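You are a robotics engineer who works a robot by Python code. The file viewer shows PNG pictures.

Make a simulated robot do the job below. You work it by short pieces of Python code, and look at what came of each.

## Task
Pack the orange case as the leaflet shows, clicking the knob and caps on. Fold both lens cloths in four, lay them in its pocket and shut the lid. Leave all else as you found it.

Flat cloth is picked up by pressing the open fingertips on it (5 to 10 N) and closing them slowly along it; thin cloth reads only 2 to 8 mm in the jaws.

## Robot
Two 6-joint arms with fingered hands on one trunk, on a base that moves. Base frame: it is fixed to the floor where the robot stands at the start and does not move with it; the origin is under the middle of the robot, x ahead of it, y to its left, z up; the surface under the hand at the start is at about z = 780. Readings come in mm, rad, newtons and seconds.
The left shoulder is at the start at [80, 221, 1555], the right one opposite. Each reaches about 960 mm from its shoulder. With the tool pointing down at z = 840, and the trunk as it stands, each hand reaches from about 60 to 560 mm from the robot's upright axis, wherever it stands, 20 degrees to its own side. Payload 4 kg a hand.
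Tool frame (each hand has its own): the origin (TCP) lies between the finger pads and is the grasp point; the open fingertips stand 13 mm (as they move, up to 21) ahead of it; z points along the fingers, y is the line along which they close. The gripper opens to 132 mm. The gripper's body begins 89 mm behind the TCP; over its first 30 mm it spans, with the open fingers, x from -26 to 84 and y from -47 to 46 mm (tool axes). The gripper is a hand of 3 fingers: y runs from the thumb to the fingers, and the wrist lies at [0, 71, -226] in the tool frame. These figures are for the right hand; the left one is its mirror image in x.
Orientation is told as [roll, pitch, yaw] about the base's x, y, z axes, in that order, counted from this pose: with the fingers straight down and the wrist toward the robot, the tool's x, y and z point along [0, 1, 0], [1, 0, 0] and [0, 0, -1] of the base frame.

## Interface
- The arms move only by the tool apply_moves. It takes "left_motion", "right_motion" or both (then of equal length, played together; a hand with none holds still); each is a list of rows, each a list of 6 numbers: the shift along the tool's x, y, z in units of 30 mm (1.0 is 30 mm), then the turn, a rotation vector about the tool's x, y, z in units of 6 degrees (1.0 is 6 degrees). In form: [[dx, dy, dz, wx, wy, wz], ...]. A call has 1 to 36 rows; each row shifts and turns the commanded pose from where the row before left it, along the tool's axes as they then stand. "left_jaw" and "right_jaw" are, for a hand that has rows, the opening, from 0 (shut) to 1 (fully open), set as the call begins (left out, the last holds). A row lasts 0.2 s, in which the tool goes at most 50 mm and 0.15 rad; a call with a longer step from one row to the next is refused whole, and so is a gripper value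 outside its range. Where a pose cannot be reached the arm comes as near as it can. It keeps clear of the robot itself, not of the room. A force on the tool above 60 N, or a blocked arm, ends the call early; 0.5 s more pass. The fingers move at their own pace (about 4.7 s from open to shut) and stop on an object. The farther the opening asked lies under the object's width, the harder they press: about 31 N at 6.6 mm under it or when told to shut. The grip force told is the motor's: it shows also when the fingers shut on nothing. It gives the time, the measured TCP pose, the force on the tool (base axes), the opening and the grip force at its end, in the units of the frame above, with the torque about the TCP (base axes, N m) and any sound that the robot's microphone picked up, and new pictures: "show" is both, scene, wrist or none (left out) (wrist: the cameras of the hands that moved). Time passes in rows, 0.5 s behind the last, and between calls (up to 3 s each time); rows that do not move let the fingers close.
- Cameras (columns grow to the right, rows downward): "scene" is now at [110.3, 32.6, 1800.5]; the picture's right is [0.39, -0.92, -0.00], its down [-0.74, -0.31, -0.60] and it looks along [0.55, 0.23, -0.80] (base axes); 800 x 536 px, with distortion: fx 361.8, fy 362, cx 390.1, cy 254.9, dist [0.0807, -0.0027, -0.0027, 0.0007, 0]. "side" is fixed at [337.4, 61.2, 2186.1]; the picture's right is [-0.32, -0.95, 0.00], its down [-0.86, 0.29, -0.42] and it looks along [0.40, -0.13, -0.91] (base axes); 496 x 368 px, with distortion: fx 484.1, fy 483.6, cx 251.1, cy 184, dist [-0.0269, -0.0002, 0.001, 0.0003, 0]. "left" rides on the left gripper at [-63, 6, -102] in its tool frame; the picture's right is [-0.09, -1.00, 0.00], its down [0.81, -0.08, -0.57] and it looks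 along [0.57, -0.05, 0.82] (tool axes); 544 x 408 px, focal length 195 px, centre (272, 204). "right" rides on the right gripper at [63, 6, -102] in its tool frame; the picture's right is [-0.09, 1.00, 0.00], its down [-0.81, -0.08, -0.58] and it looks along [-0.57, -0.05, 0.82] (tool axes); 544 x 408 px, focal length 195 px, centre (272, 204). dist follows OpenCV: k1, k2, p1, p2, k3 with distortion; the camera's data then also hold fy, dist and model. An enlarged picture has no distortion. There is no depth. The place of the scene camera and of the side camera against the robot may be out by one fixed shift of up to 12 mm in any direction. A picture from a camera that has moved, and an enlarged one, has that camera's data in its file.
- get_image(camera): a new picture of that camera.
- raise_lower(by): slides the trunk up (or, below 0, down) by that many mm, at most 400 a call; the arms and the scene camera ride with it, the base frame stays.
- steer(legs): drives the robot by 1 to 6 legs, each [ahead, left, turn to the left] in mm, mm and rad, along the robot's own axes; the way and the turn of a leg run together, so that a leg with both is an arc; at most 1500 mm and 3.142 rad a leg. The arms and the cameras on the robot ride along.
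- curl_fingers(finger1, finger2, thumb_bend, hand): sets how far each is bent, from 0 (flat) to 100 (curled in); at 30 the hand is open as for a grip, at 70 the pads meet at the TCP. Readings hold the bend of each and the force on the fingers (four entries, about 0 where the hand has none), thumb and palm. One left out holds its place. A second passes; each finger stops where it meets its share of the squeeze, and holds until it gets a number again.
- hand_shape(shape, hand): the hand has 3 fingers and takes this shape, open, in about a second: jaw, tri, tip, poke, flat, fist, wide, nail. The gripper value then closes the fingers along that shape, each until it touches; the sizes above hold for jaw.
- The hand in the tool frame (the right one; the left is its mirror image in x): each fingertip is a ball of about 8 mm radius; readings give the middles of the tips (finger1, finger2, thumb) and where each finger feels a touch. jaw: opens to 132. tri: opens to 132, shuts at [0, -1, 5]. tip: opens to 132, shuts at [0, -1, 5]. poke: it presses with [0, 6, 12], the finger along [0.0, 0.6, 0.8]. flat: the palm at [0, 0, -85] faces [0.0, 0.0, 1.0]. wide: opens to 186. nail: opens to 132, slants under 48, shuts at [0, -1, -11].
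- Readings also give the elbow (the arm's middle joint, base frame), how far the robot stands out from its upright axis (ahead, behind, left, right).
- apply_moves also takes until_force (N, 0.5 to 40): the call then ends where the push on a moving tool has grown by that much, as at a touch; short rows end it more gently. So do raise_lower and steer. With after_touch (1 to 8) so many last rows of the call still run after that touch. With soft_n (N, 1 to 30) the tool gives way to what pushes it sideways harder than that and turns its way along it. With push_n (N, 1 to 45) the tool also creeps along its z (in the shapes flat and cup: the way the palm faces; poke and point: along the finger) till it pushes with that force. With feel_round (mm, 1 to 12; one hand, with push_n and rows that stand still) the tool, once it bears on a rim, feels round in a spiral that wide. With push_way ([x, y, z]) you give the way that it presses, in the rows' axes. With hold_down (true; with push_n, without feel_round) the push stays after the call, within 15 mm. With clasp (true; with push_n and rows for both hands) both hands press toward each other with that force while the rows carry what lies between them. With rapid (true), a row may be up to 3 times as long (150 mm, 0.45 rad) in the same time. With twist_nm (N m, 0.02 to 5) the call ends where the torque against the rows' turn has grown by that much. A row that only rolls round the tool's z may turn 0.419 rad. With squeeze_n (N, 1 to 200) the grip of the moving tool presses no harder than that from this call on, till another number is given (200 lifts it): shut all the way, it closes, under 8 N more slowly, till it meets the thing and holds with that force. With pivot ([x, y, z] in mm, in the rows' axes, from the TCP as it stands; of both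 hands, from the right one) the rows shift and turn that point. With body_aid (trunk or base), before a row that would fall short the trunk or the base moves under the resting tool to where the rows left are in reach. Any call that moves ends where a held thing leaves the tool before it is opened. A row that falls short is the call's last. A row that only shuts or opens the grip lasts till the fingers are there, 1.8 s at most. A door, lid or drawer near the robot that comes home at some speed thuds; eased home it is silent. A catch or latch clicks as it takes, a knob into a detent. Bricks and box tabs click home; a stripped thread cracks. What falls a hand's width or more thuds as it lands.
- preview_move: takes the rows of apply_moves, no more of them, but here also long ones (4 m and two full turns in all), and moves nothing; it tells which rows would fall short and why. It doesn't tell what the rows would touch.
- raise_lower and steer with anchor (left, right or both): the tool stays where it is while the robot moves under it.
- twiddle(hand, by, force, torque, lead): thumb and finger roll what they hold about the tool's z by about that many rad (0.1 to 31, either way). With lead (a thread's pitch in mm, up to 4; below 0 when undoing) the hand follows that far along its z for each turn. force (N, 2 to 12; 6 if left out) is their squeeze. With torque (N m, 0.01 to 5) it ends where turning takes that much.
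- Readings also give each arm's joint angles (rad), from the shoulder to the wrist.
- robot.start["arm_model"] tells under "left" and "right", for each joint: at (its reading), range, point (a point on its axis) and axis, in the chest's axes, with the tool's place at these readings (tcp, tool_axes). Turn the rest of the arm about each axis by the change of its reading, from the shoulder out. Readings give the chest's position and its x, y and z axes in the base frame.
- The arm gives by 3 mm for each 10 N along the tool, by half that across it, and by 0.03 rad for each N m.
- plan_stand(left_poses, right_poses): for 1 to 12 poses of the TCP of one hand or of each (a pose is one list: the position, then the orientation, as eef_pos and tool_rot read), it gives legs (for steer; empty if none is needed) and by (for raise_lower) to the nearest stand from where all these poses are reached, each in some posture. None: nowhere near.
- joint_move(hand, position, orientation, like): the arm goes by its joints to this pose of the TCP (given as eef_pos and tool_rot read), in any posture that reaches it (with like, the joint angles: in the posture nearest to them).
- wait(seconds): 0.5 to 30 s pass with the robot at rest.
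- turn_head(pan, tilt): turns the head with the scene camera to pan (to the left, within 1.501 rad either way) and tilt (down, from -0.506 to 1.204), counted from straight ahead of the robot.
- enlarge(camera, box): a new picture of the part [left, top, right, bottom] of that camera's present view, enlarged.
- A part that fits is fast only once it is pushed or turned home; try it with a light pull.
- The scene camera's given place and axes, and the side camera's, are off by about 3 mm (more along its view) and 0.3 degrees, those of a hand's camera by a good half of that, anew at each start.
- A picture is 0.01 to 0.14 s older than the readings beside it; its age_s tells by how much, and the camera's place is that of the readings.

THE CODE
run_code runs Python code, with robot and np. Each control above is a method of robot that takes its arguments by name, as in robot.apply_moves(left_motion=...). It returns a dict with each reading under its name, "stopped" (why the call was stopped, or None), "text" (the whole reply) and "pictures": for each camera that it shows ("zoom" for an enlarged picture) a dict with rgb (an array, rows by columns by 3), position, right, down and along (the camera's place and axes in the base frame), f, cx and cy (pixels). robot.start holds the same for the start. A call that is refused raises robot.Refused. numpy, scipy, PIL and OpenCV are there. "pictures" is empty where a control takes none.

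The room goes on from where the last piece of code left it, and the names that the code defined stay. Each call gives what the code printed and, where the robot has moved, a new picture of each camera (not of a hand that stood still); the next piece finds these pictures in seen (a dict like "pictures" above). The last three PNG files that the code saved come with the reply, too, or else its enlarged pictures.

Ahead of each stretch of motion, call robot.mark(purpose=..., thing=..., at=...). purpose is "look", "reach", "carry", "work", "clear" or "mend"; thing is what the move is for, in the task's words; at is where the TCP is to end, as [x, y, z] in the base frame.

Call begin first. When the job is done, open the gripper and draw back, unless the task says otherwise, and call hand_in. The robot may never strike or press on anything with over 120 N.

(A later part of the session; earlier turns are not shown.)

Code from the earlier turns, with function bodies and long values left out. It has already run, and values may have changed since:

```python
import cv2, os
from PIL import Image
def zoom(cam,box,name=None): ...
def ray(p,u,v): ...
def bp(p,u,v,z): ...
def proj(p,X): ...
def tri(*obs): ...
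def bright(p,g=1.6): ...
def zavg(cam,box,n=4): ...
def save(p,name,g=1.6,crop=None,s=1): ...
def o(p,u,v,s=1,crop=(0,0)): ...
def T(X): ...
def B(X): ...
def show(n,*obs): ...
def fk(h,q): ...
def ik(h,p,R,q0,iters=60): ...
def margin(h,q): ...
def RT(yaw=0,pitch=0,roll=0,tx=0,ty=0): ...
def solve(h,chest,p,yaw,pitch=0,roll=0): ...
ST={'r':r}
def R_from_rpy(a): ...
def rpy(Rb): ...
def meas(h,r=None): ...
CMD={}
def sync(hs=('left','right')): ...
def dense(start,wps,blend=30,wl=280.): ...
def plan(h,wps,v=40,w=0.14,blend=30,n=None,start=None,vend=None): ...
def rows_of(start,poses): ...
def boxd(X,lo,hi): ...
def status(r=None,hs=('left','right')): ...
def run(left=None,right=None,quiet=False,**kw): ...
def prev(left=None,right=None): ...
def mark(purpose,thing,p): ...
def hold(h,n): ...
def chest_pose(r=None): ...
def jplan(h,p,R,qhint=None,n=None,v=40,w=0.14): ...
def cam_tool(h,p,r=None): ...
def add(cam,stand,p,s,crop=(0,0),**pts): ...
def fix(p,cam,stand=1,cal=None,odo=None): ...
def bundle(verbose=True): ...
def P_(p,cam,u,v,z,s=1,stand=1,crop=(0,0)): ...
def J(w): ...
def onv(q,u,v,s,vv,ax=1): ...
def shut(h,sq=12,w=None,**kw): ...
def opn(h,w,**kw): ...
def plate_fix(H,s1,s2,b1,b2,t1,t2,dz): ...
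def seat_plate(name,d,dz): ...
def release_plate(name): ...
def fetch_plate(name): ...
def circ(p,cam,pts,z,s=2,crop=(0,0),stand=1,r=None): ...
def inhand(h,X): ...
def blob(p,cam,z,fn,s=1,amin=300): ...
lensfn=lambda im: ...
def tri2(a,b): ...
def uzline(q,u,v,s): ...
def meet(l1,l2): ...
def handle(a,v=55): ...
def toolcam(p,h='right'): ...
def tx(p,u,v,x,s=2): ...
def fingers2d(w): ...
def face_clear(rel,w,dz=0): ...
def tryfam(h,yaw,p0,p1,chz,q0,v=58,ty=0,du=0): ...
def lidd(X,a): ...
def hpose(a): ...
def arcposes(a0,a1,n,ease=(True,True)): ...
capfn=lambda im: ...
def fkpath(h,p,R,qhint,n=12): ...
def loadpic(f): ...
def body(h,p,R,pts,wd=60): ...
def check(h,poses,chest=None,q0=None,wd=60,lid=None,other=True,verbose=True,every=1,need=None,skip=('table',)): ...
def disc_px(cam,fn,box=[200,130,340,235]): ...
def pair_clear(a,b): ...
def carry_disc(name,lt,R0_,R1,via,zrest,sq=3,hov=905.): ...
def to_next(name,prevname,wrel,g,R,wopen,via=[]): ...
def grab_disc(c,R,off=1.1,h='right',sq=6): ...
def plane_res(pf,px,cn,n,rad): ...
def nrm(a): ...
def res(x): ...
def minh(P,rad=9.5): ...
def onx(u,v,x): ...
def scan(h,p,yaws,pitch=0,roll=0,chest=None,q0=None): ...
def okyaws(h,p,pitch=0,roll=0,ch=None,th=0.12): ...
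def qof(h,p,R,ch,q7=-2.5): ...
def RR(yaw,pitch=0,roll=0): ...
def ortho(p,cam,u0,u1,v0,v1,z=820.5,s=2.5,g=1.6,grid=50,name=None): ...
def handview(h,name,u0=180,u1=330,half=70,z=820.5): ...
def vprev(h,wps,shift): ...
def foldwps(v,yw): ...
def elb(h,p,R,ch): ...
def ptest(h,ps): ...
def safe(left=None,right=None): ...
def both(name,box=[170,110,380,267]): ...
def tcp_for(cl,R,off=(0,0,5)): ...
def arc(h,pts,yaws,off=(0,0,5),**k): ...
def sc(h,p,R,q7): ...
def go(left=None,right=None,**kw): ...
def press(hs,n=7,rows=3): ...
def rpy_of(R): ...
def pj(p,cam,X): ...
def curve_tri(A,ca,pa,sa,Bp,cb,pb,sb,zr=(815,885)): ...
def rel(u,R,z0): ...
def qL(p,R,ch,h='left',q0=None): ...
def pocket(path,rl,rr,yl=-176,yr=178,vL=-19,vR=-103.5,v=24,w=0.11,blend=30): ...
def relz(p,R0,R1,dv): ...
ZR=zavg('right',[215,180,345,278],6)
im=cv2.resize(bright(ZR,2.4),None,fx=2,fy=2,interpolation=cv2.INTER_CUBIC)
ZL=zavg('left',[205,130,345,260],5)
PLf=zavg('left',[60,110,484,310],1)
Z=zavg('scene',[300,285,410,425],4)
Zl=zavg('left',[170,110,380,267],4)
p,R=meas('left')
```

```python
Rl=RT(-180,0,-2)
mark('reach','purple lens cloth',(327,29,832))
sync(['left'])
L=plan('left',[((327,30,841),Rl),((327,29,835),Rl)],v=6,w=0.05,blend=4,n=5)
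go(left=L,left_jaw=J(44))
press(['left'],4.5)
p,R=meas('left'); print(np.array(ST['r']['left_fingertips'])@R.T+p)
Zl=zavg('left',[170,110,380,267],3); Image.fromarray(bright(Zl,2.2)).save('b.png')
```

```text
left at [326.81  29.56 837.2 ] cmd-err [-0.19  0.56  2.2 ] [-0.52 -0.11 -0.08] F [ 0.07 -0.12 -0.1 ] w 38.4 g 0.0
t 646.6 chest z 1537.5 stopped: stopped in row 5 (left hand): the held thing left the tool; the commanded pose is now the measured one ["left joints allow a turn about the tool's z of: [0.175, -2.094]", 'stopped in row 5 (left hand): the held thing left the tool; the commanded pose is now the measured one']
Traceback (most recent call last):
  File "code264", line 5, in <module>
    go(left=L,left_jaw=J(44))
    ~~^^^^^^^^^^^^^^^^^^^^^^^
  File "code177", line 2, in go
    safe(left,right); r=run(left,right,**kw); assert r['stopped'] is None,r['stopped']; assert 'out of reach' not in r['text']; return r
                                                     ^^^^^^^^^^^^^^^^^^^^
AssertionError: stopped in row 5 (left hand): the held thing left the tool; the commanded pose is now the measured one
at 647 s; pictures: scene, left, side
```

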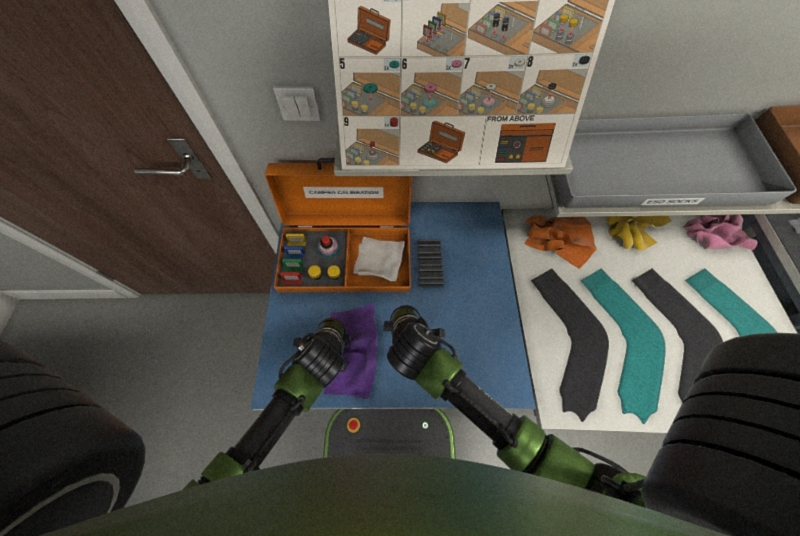

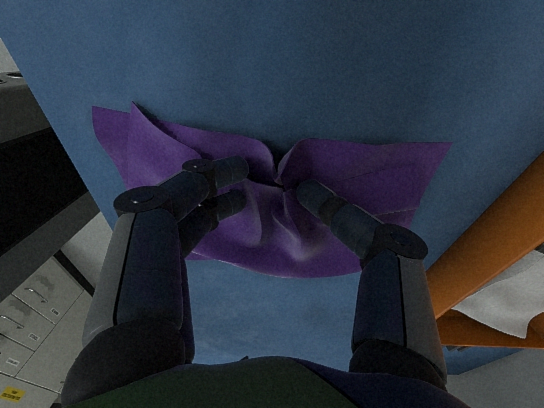

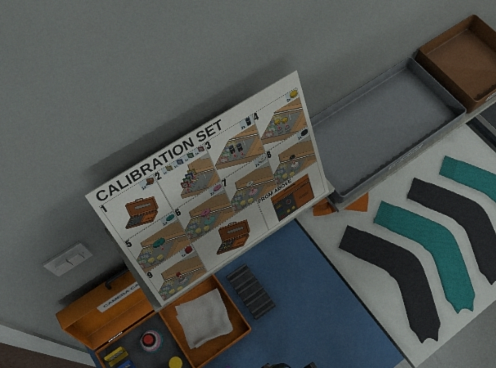

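```python
p,R=meas('left'); print(np.array(ST['r']['left_fingertips'])@R.T+p)
Zl=zavg('left',[190,120,360,247],4); Image.fromarray(bright(Zl,2.4)).save('b.png')
Z=zavg('scene',[300,285,410,425],4)
ortho(Z,'scene',180,480,-110,140,z=822,s=3.2,g=1.8,name='a.png');
```

```text
[[300.94  41.27 831.73]
 [300.1   17.   832.9 ]
 [353.42  29.16 833.57]]
at 647 s; pictures: b.png, a.png
```

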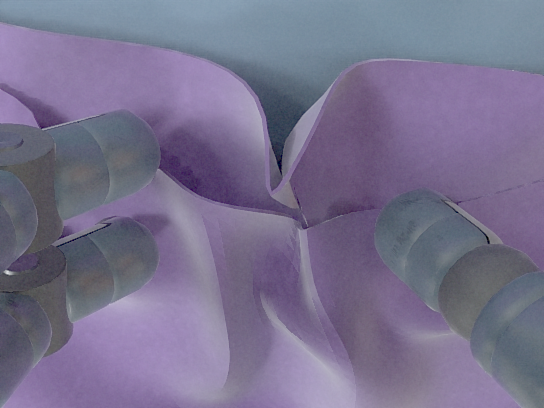

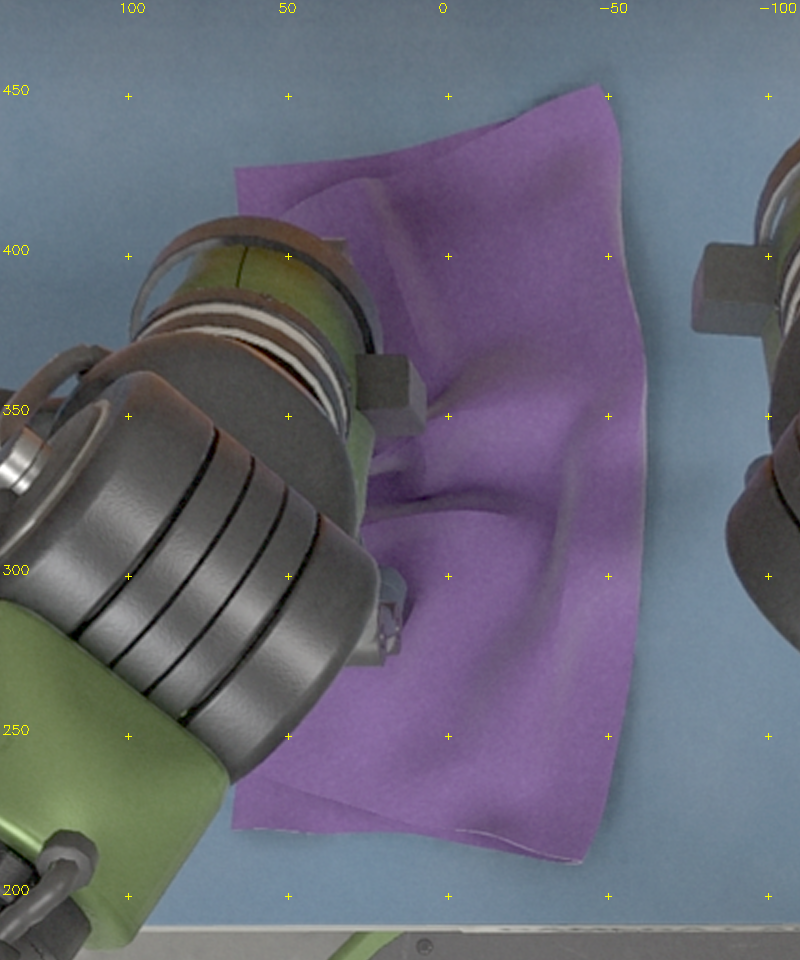

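```python
mark('work','purple lens cloth',(327,29,832))
press(['left'],5)
p,R=meas('left'); print(np.array(ST['r']['left_fingertips'])@R.T+p)
r=run(left=hold('left',9),left_jaw=0.0,squeeze_n=20,push_n=5)
p,R=meas('left'); print(np.array(ST['r']['left_fingertips'])@R.T+p)
print([l for l in r['text'].split('\n') if l.startswith('left_') and ('touch' in l or 'finger' in l)])
Zl=zavg('left',[190,120,360,247],4); Image.fromarray(bright(Zl,2.4)).save('b.png')
Z=zavg('scene',[300,285,410,425],4)
ortho(Z,'scene',180,480,-110,140,z=822,s=3.2,g=1.8,name='a.png');
```

```text
left at [327.04  29.28 835.5 ] cmd-err [0. 0. 0.] [0. 0. 0.] F [-1.18  1.61  7.9 ] w 44.0 g 0.0
t 647.8 chest z 1537.7 stopped: None ["left joints allow a turn about the tool's z of: [0.175, -2.269]"]
[[297.27  41.4  829.97]
 [296.74  16.32 831.08]
 [357.95  29.57 831.87]]
left at [328.01  28.67 835.5 ] cmd-err [ 0.97 -0.61  0.  ] [-0.17 -0.23 -0.  ] F [ 1.41 -0.53  4.8 ] w 0.8 g 19.2
t 652.5 chest z 1537.5 stopped: None ["left joints allow a turn about the tool's z of: [0.175, -2.269]"]
[[328.16  40.67 830.83]
 [327.92  16.75 830.95]
 [340.83  28.41 832.4 ]]
['left_finger forces: [0.0, 0.0, 0.0, 0.0, 0.0, 0.0]', 'left_fingertips: [[-12.2, -0.1, 4.1], [11.7, 0.1, 5.1], [0.1, -12.8, 3.2]]']
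at 653 s; pictures: scene, left, side, b.png, a.png
```

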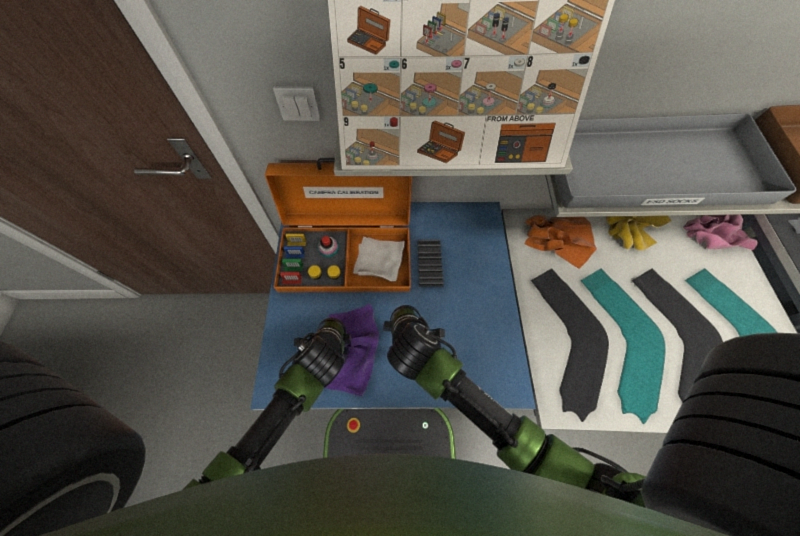

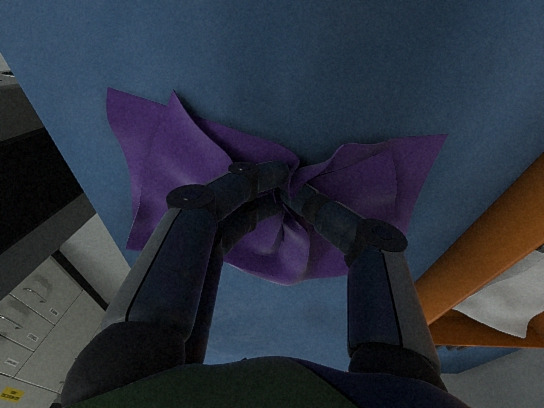

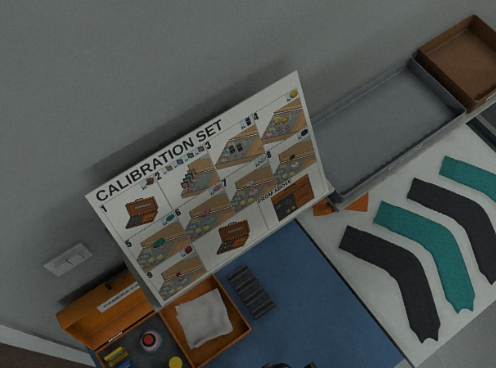

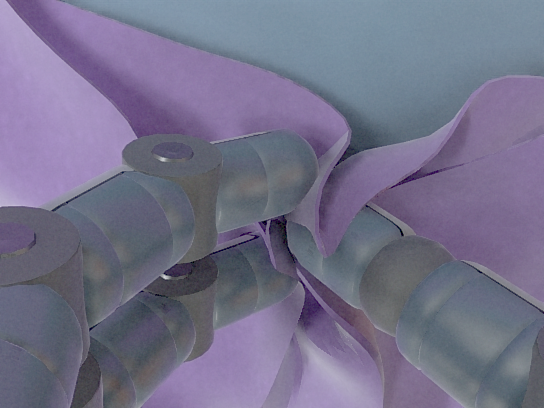

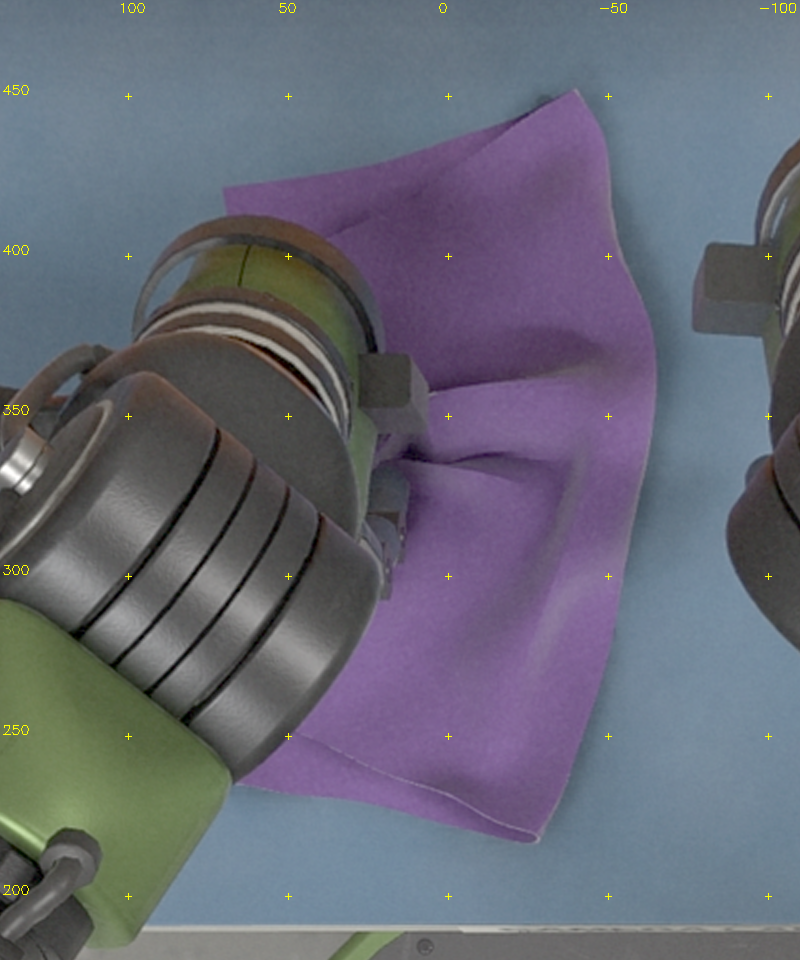

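```python
Zl=zavg('left',[238,150,328,218],6); Image.fromarray(bright(Zl,3.0)).save('b.png')
Zl=zavg('left',[90,70,460,300],4); Image.fromarray(cv2.resize(bright(Zl,2.0),None,fx=1.7,fy=1.7,interpolation=cv2.INTER_CUBIC)).save('a.png')
Zr=zavg('right',[120,20,420,245],4); Image.fromarray(cv2.resize(bright(Zr,2.0),None,fx=1.7,fy=1.7,interpolation=cv2.INTER_CUBIC)).save('c.png')
```

```text
at 653 s; pictures: b.png, a.png, c.png
```

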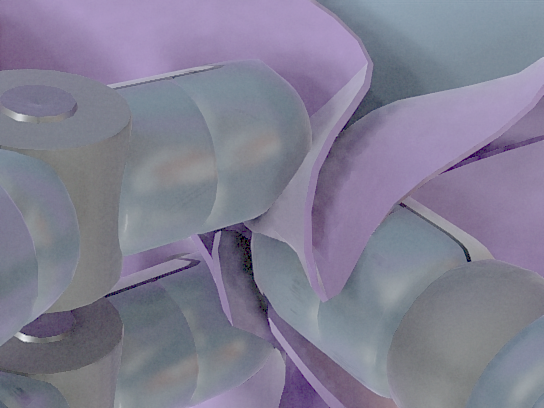

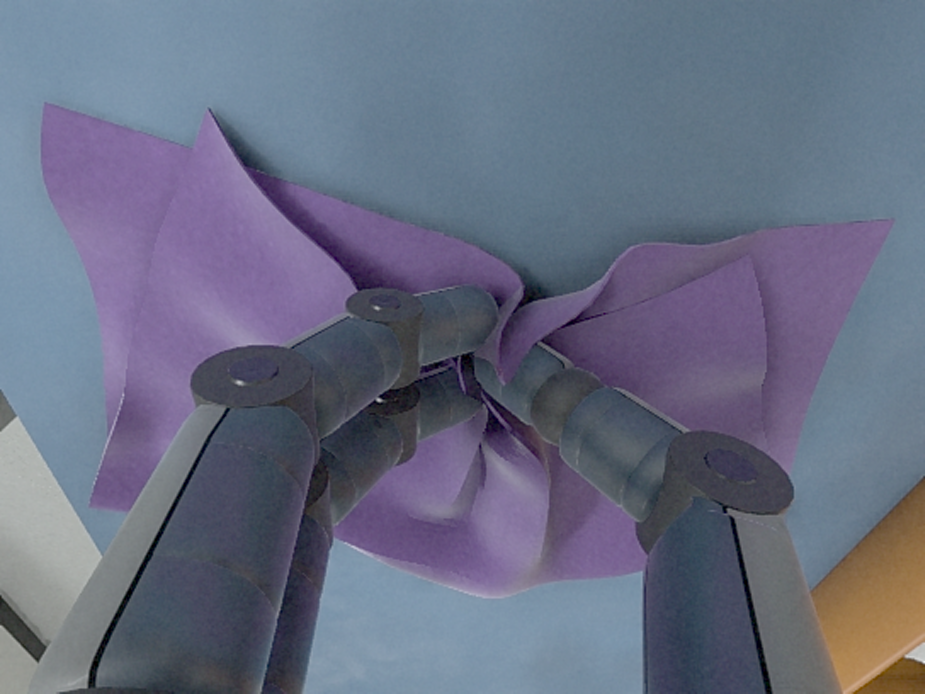

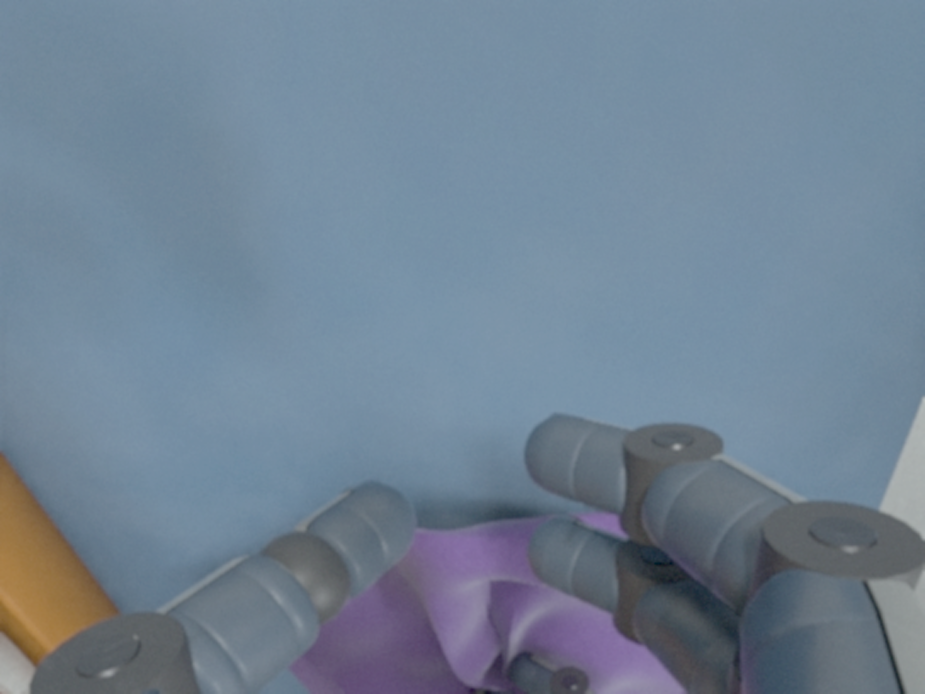

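```python
offL=np.mean(np.array(ST['r']['left_fingertips']),0)*[1,1,1]
tips=np.array(ST['r']['left_fingertips']); offL=(tips[0]+tips[1]+2*tips[2])/4; print(offL)
p,R=meas('left'); clL=p+R@offL; print('clamp',clL)
for h in ('left','right'):
    p_,R_=meas(h); print(h,'cam',p_+R_@np.array([-63 if h=='left' else 63,6,-102]))
print(T(robot.get_image(camera='scene')['pictures']['scene']['position']))
for rl in (-9,-12,-15):
  for rr in (5,8,11):
    for yr in (170,180):
        RlL=RT(-181,2,rl); pl=tcp_for(clL+[0,0,8],RlL,offL)
        print(rl,rr,yr,end=' '); pair_clear([(pl,RlL)],[(np.array([339,-46,835.]),RT(yr,0,rr))])
```

```text
[-0.07 -6.4   3.9 ]
clamp [334.43  28.56 831.65]
left cam [321.41  96.41 934.38]
right cam [ 326.29 -189.19  992.9 ]
[ 126.16  -94.88 1770.2 ]
-9 5 170 arms clear by 13
-9 5 180 arms clear by 25
-9 8 170 arms clear by 25
-9 8 180 arms clear by 32
-9 11 170 arms clear by 28
-9 11 180 arms clear by 32
-12 5 170 arms clear by 25
-12 5 180 arms clear by 32
-12 8 170 arms clear by 28
-12 8 180 arms clear by 32
-12 11 170 arms clear by 28
-12 11 180 arms clear by 32
-15 5 170 arms clear by 27
-15 5 180 arms clear by 33
-15 8 170 arms clear by 28
-15 8 180 arms clear by 32
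-15 11 170 arms clear by 28
-15 11 180 arms clear by 32
at 653 s; pictures: none, as the robot has not moved
```

```python
RlL=RT(-181,2,-9); pl=tcp_for(clL+[0,1,8],RlL,offL)
Rr=RT(177,0,5)
mark('reach','purple lens cloth',(338,-46,843))
R_=plan('right',[((337,-58,872),RT(177,0,6)),((338,-46,846),Rr)],v=16,blend=20)
L=plan('left',[(pl,RlL)],v=6,w=0.04,n=5)
pair_clear(L,R_)
go(left=L,right=R_,right_jaw=J(45))
both('b.png')
Z=zavg('scene',[300,285,410,425],4)
ortho(Z,'scene',180,480,-110,140,z=822,s=3.2,g=1.8,name='a.png');
handview('right','c.png');
```

```text
arms clear by 22
left at [326.87  31.11 840.4 ] cmd-err [-1.04  0.91 -2.87] [0.37 0.26 0.  ] F [ 0.79 -0.14 -1.8 ] w 0.4 g 20.5
right at [338.6  -45.83 844.6 ] cmd-err [ 0.6   0.17 -1.4 ] [-0.31 -0.36 -0.01] F [ 0.51 -0.05  0.9 ] w 45.6 g 0.0
t 654.5 chest z 1537.5 stopped: None ["left joints allow a turn about the tool's z of: [0.0, -0.698]", "right joints allow a turn about the tool's z of: [1.92, -0.698]"]
at 654 s; pictures: scene, right, left, side, b.png, a.png, c.png
```

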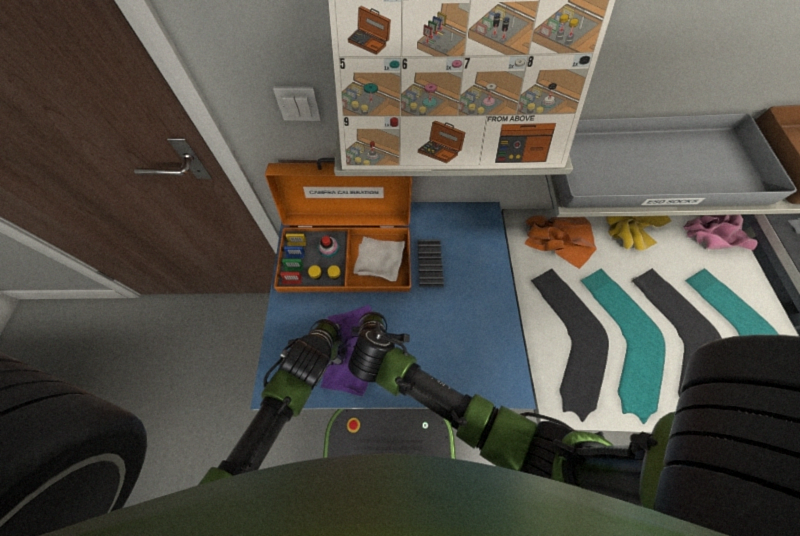

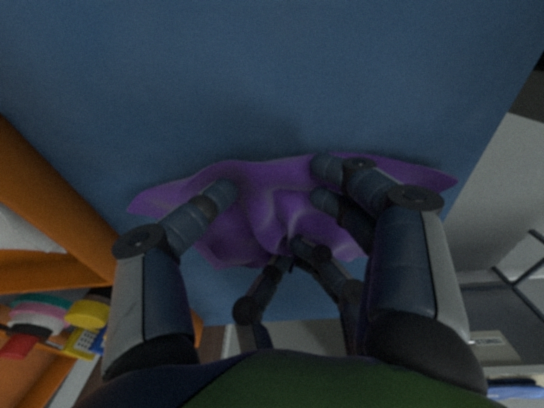

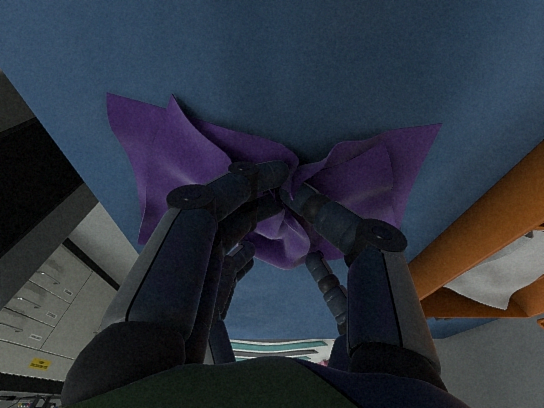

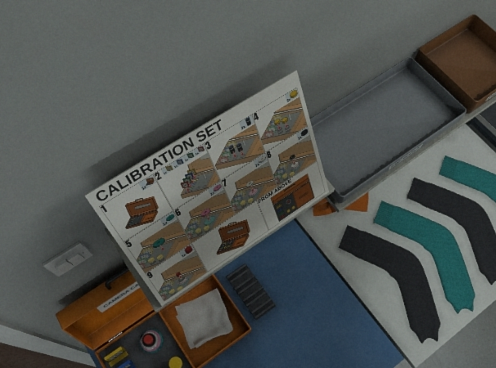

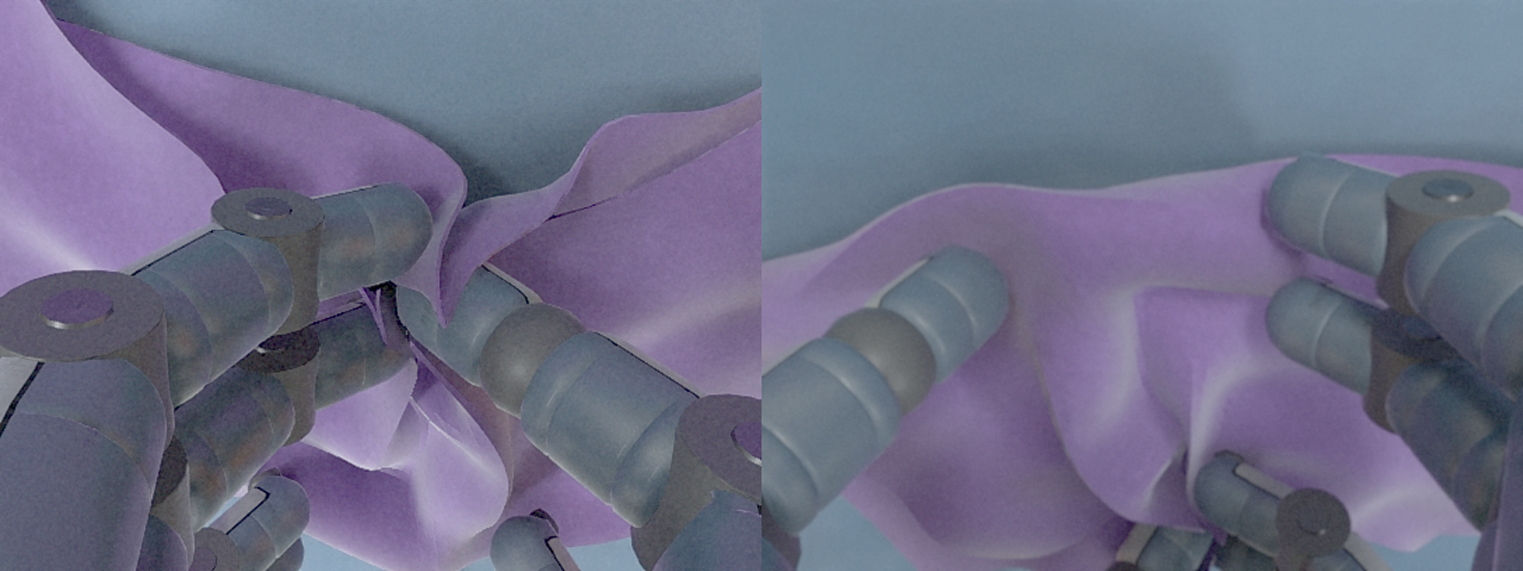

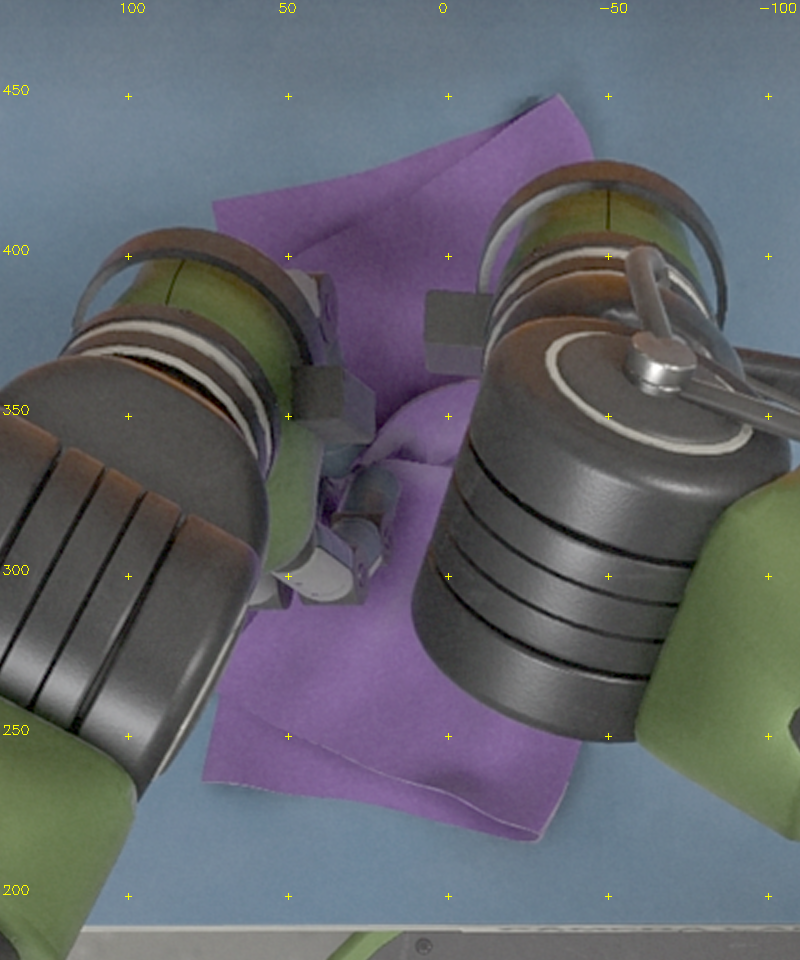

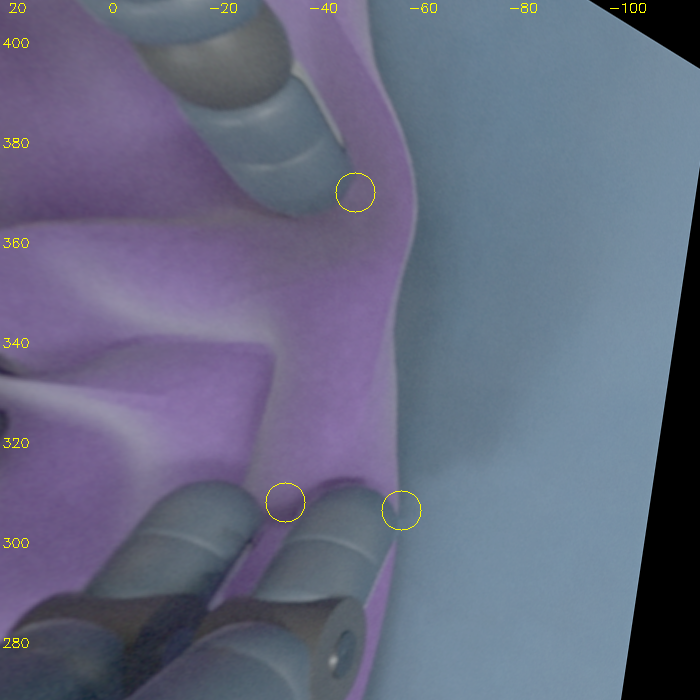

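```python
mark('work','purple lens cloth',(338,-44,835))
run(right=plan('right',[((338,-44.5,841),Rr)],v=4,n=2),quiet=True)
press(['right'],6.5)
p,R=meas('right'); print(np.array(ST['r']['right_fingertips'])@R.T+p)
r=run(right=hold('right',10),right_jaw=0.0,squeeze_n=18,push_n=6.5)
p,R=meas('right'); print(np.array(ST['r']['right_fingertips'])@R.T+p)
both('b.png')
Z=zavg('scene',[300,285,410,425],4)
ortho(Z,'scene',180,480,-110,140,z=822,s=3.2,g=1.8,name='a.png');
```

```text
right at [338.47 -44.22 835.4 ] cmd-err [0. 0. 0.] [0. 0. 0.] F [0.  0.  5.4] w 46.4 g 0.1
t 656.1 chest z 1537.6 stopped: None ["right joints allow a turn about the tool's z of: [0.698, -0.698]"]
[[306.38 -54.56 830.1 ]
 [308.   -31.32 831.21]
 [370.05 -45.37 831.73]]
right at [338.83 -43.7  835.1 ] cmd-err [ 0.37  0.52 -0.3 ] [ 0.27 -0.24  0.  ] F [0.95 0.03 6.1 ] w 4.8 g 17.9
t 660.5 chest z 1537.5 stopped: None ["right joints allow a turn about the tool's z of: [0.698, -0.698]"]
[[320.14 -54.81 831.87]
 [332.61 -30.9  830.34]
 [345.04 -43.98 832.32]]
at 661 s; pictures: scene, right, side, b.png, a.png
```

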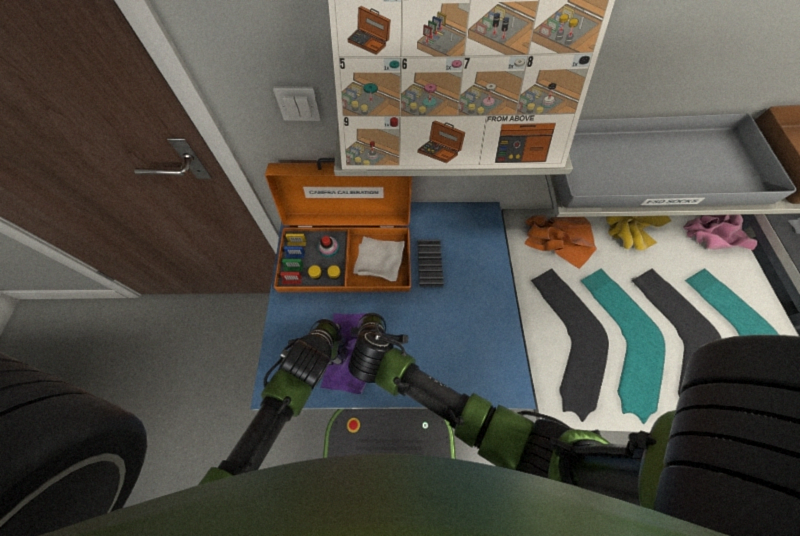

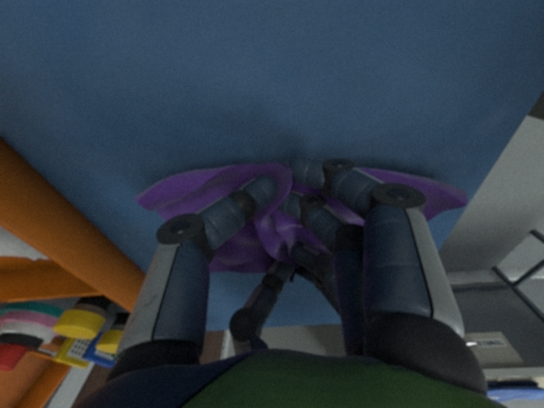

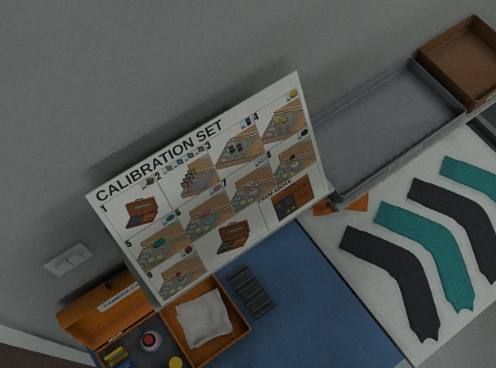

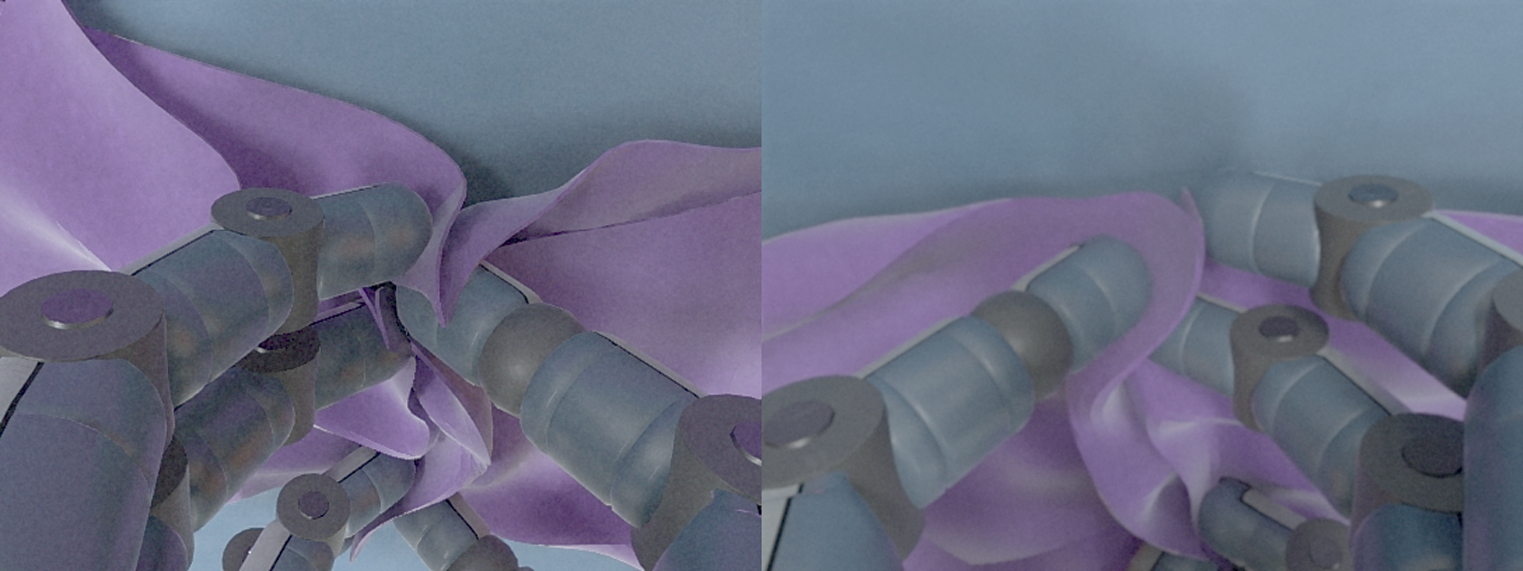

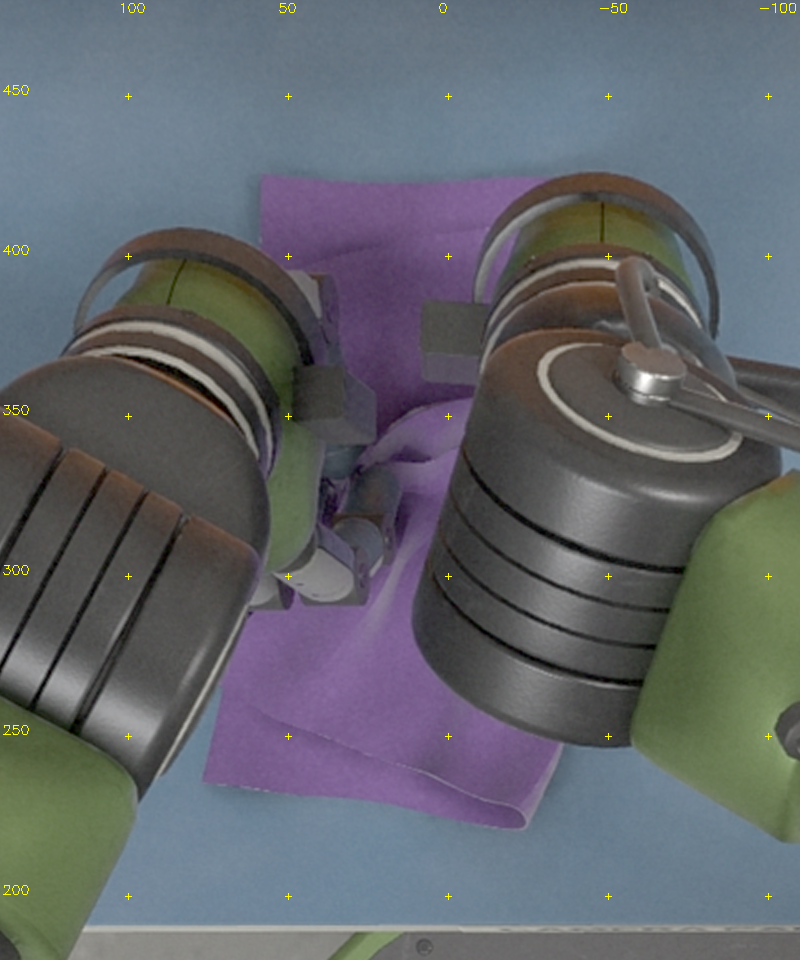

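```python
offR=np.array([0,0,4.0]); tips=np.array(ST['r']['right_fingertips']); print(tips)
offR=(tips[1]+tips[2])/2*[0,1,1]; print(offR)
sync()
clL=CMD['left'][0]+CMD['left'][1]@offL; clR=CMD['right'][0]+CMD['right'][1]@offR; print(clL,clR)
RL2=RT(-178,2,-9); RR2=RT(180,0,9)
cl1=np.array([337,31,974.]); cr1=np.array([336,-47,974.])
mark('work','purple lens cloth',tcp_for(cl1,RL2,offL))
L=plan('left',[(tcp_for([335,30.5,870],RL2,offL),RL2),(tcp_for(cl1,RL2,offL),RL2)],v=13,n=14)
R_=plan('right',[(tcp_for([337,-46,870],RR2,offR),RR2),(tcp_for(cr1,RR2,offR),RR2)],v=13,n=14)
print(len(L),len(R_)); pair_clear(L,R_); safe(L,R_)
r=run(L,R_)
print(ST['r']['right_fingertips'],ST['r']['left_fingertips'])
both('b.png',box=[120,60,424,288])
Z=zavg('scene',[300,285,410,425],4); Image.fromarray(bright(Z,1.8)).save('a.png')
```

```text
[[ 12.3  18.1   2.1]
 [-12.    6.9   5.8]
 [  0.2  -6.2   2.8]]
[-0.    0.35  4.3 ]
[333.17  30.12 836.85] [338.52 -43.31 830.81]
14 14
arms clear by 22
left at [329.69  31.82 978.  ] cmd-err [-0.78  0.5   0.33] [-0.16 -0.1  -0.29] F [-0.37 -1.56 -0.6 ] w 0.4 g 19.9
right at [336.72 -46.51 975.3 ] cmd-err [ 0.37  1.16 -2.95] [-0.52  0.   -0.02] F [0.18 1.62 0.4 ] w 2.0 g 17.9
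t 663.7 chest z 1537.5 stopped: None ["left joints allow a turn about the tool's z of: [0.175, -1.396]", "right joints allow a turn about the tool's z of: [1.047, -0.698]"]
[[11.7, 15.8, 2.2], [-11.5, 8.1, 7.3], [-0.2, -3.7, 2.3]] [[-12.2, -0.1, 4.1], [11.7, 0.1, 5.1], [1.4, -12.3, 3.0]]
at 664 s; pictures: scene, right, left, side, b.png, a.png
```

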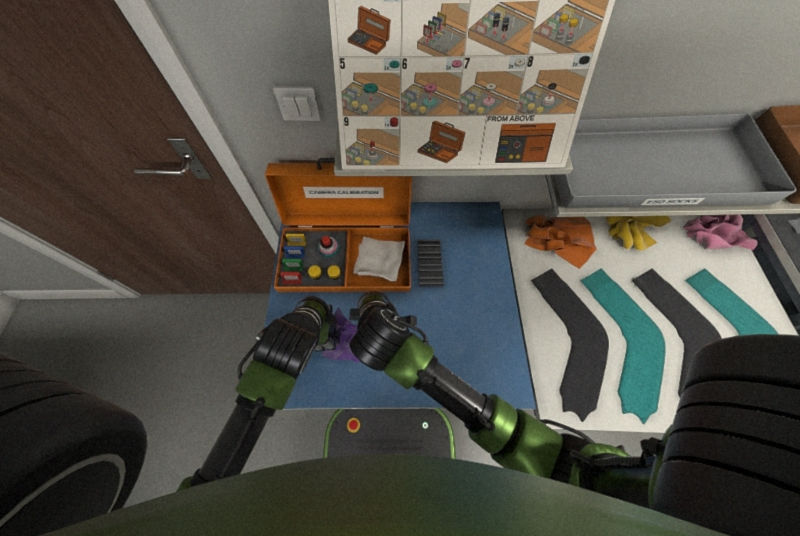

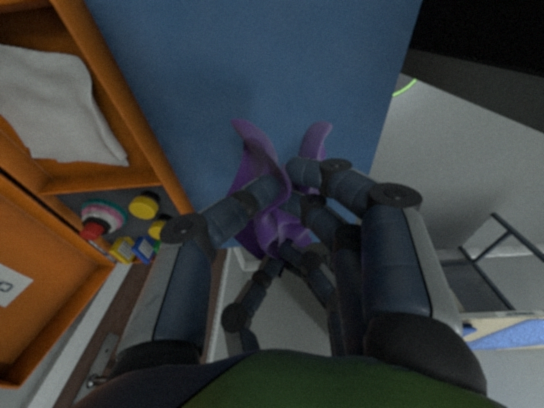

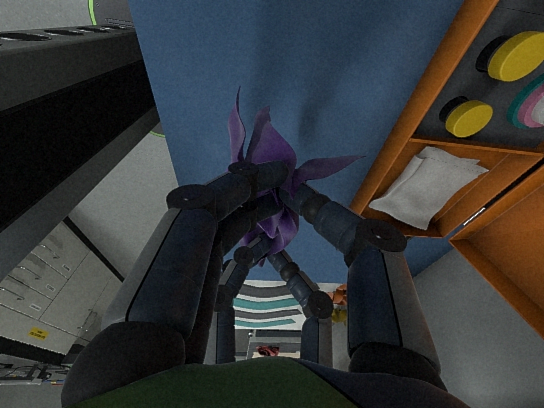

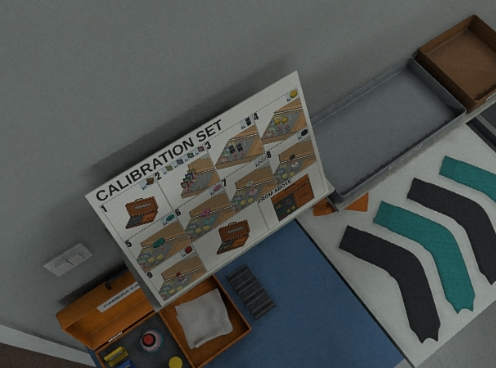

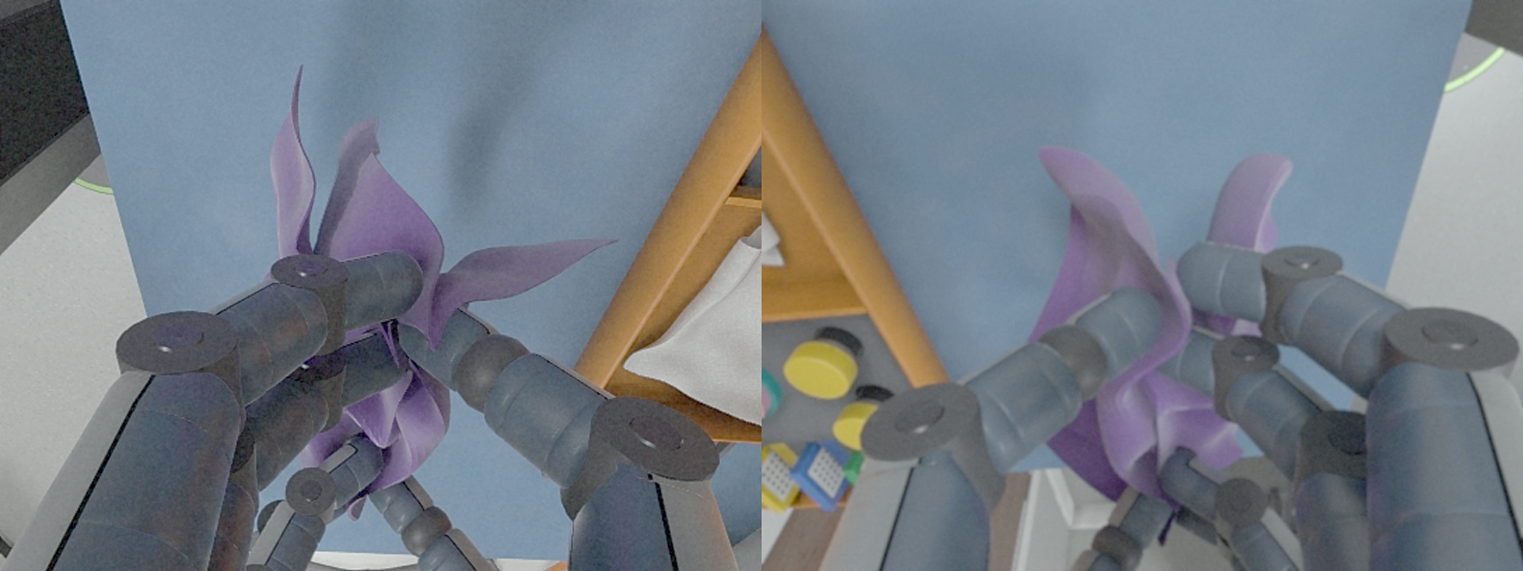

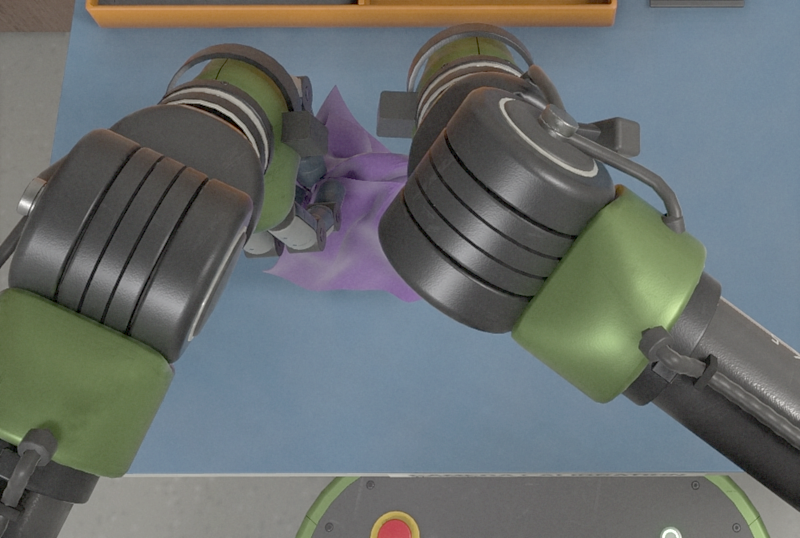

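```python
Zl=zavg('left',[180,70,400,235],6); Image.fromarray(cv2.resize(bright(Zl,2.4),None,fx=2,fy=2,interpolation=cv2.INTER_CUBIC)).save('b.png')
Zr=zavg('right',[180,100,400,265],6); Image.fromarray(cv2.resize(bright(Zr,2.2),None,fx=2,fy=2,interpolation=cv2.INTER_CUBIC)).save('c.png')
Zs=zavg('scene',[305,300,385,370],6); Image.fromarray(bright(Zs,2.0)).save('a.png'); print(Zs['rgb'].shape)
```

```text
(538, 800, 3)
at 664 s; pictures: b.png, c.png, a.png
```

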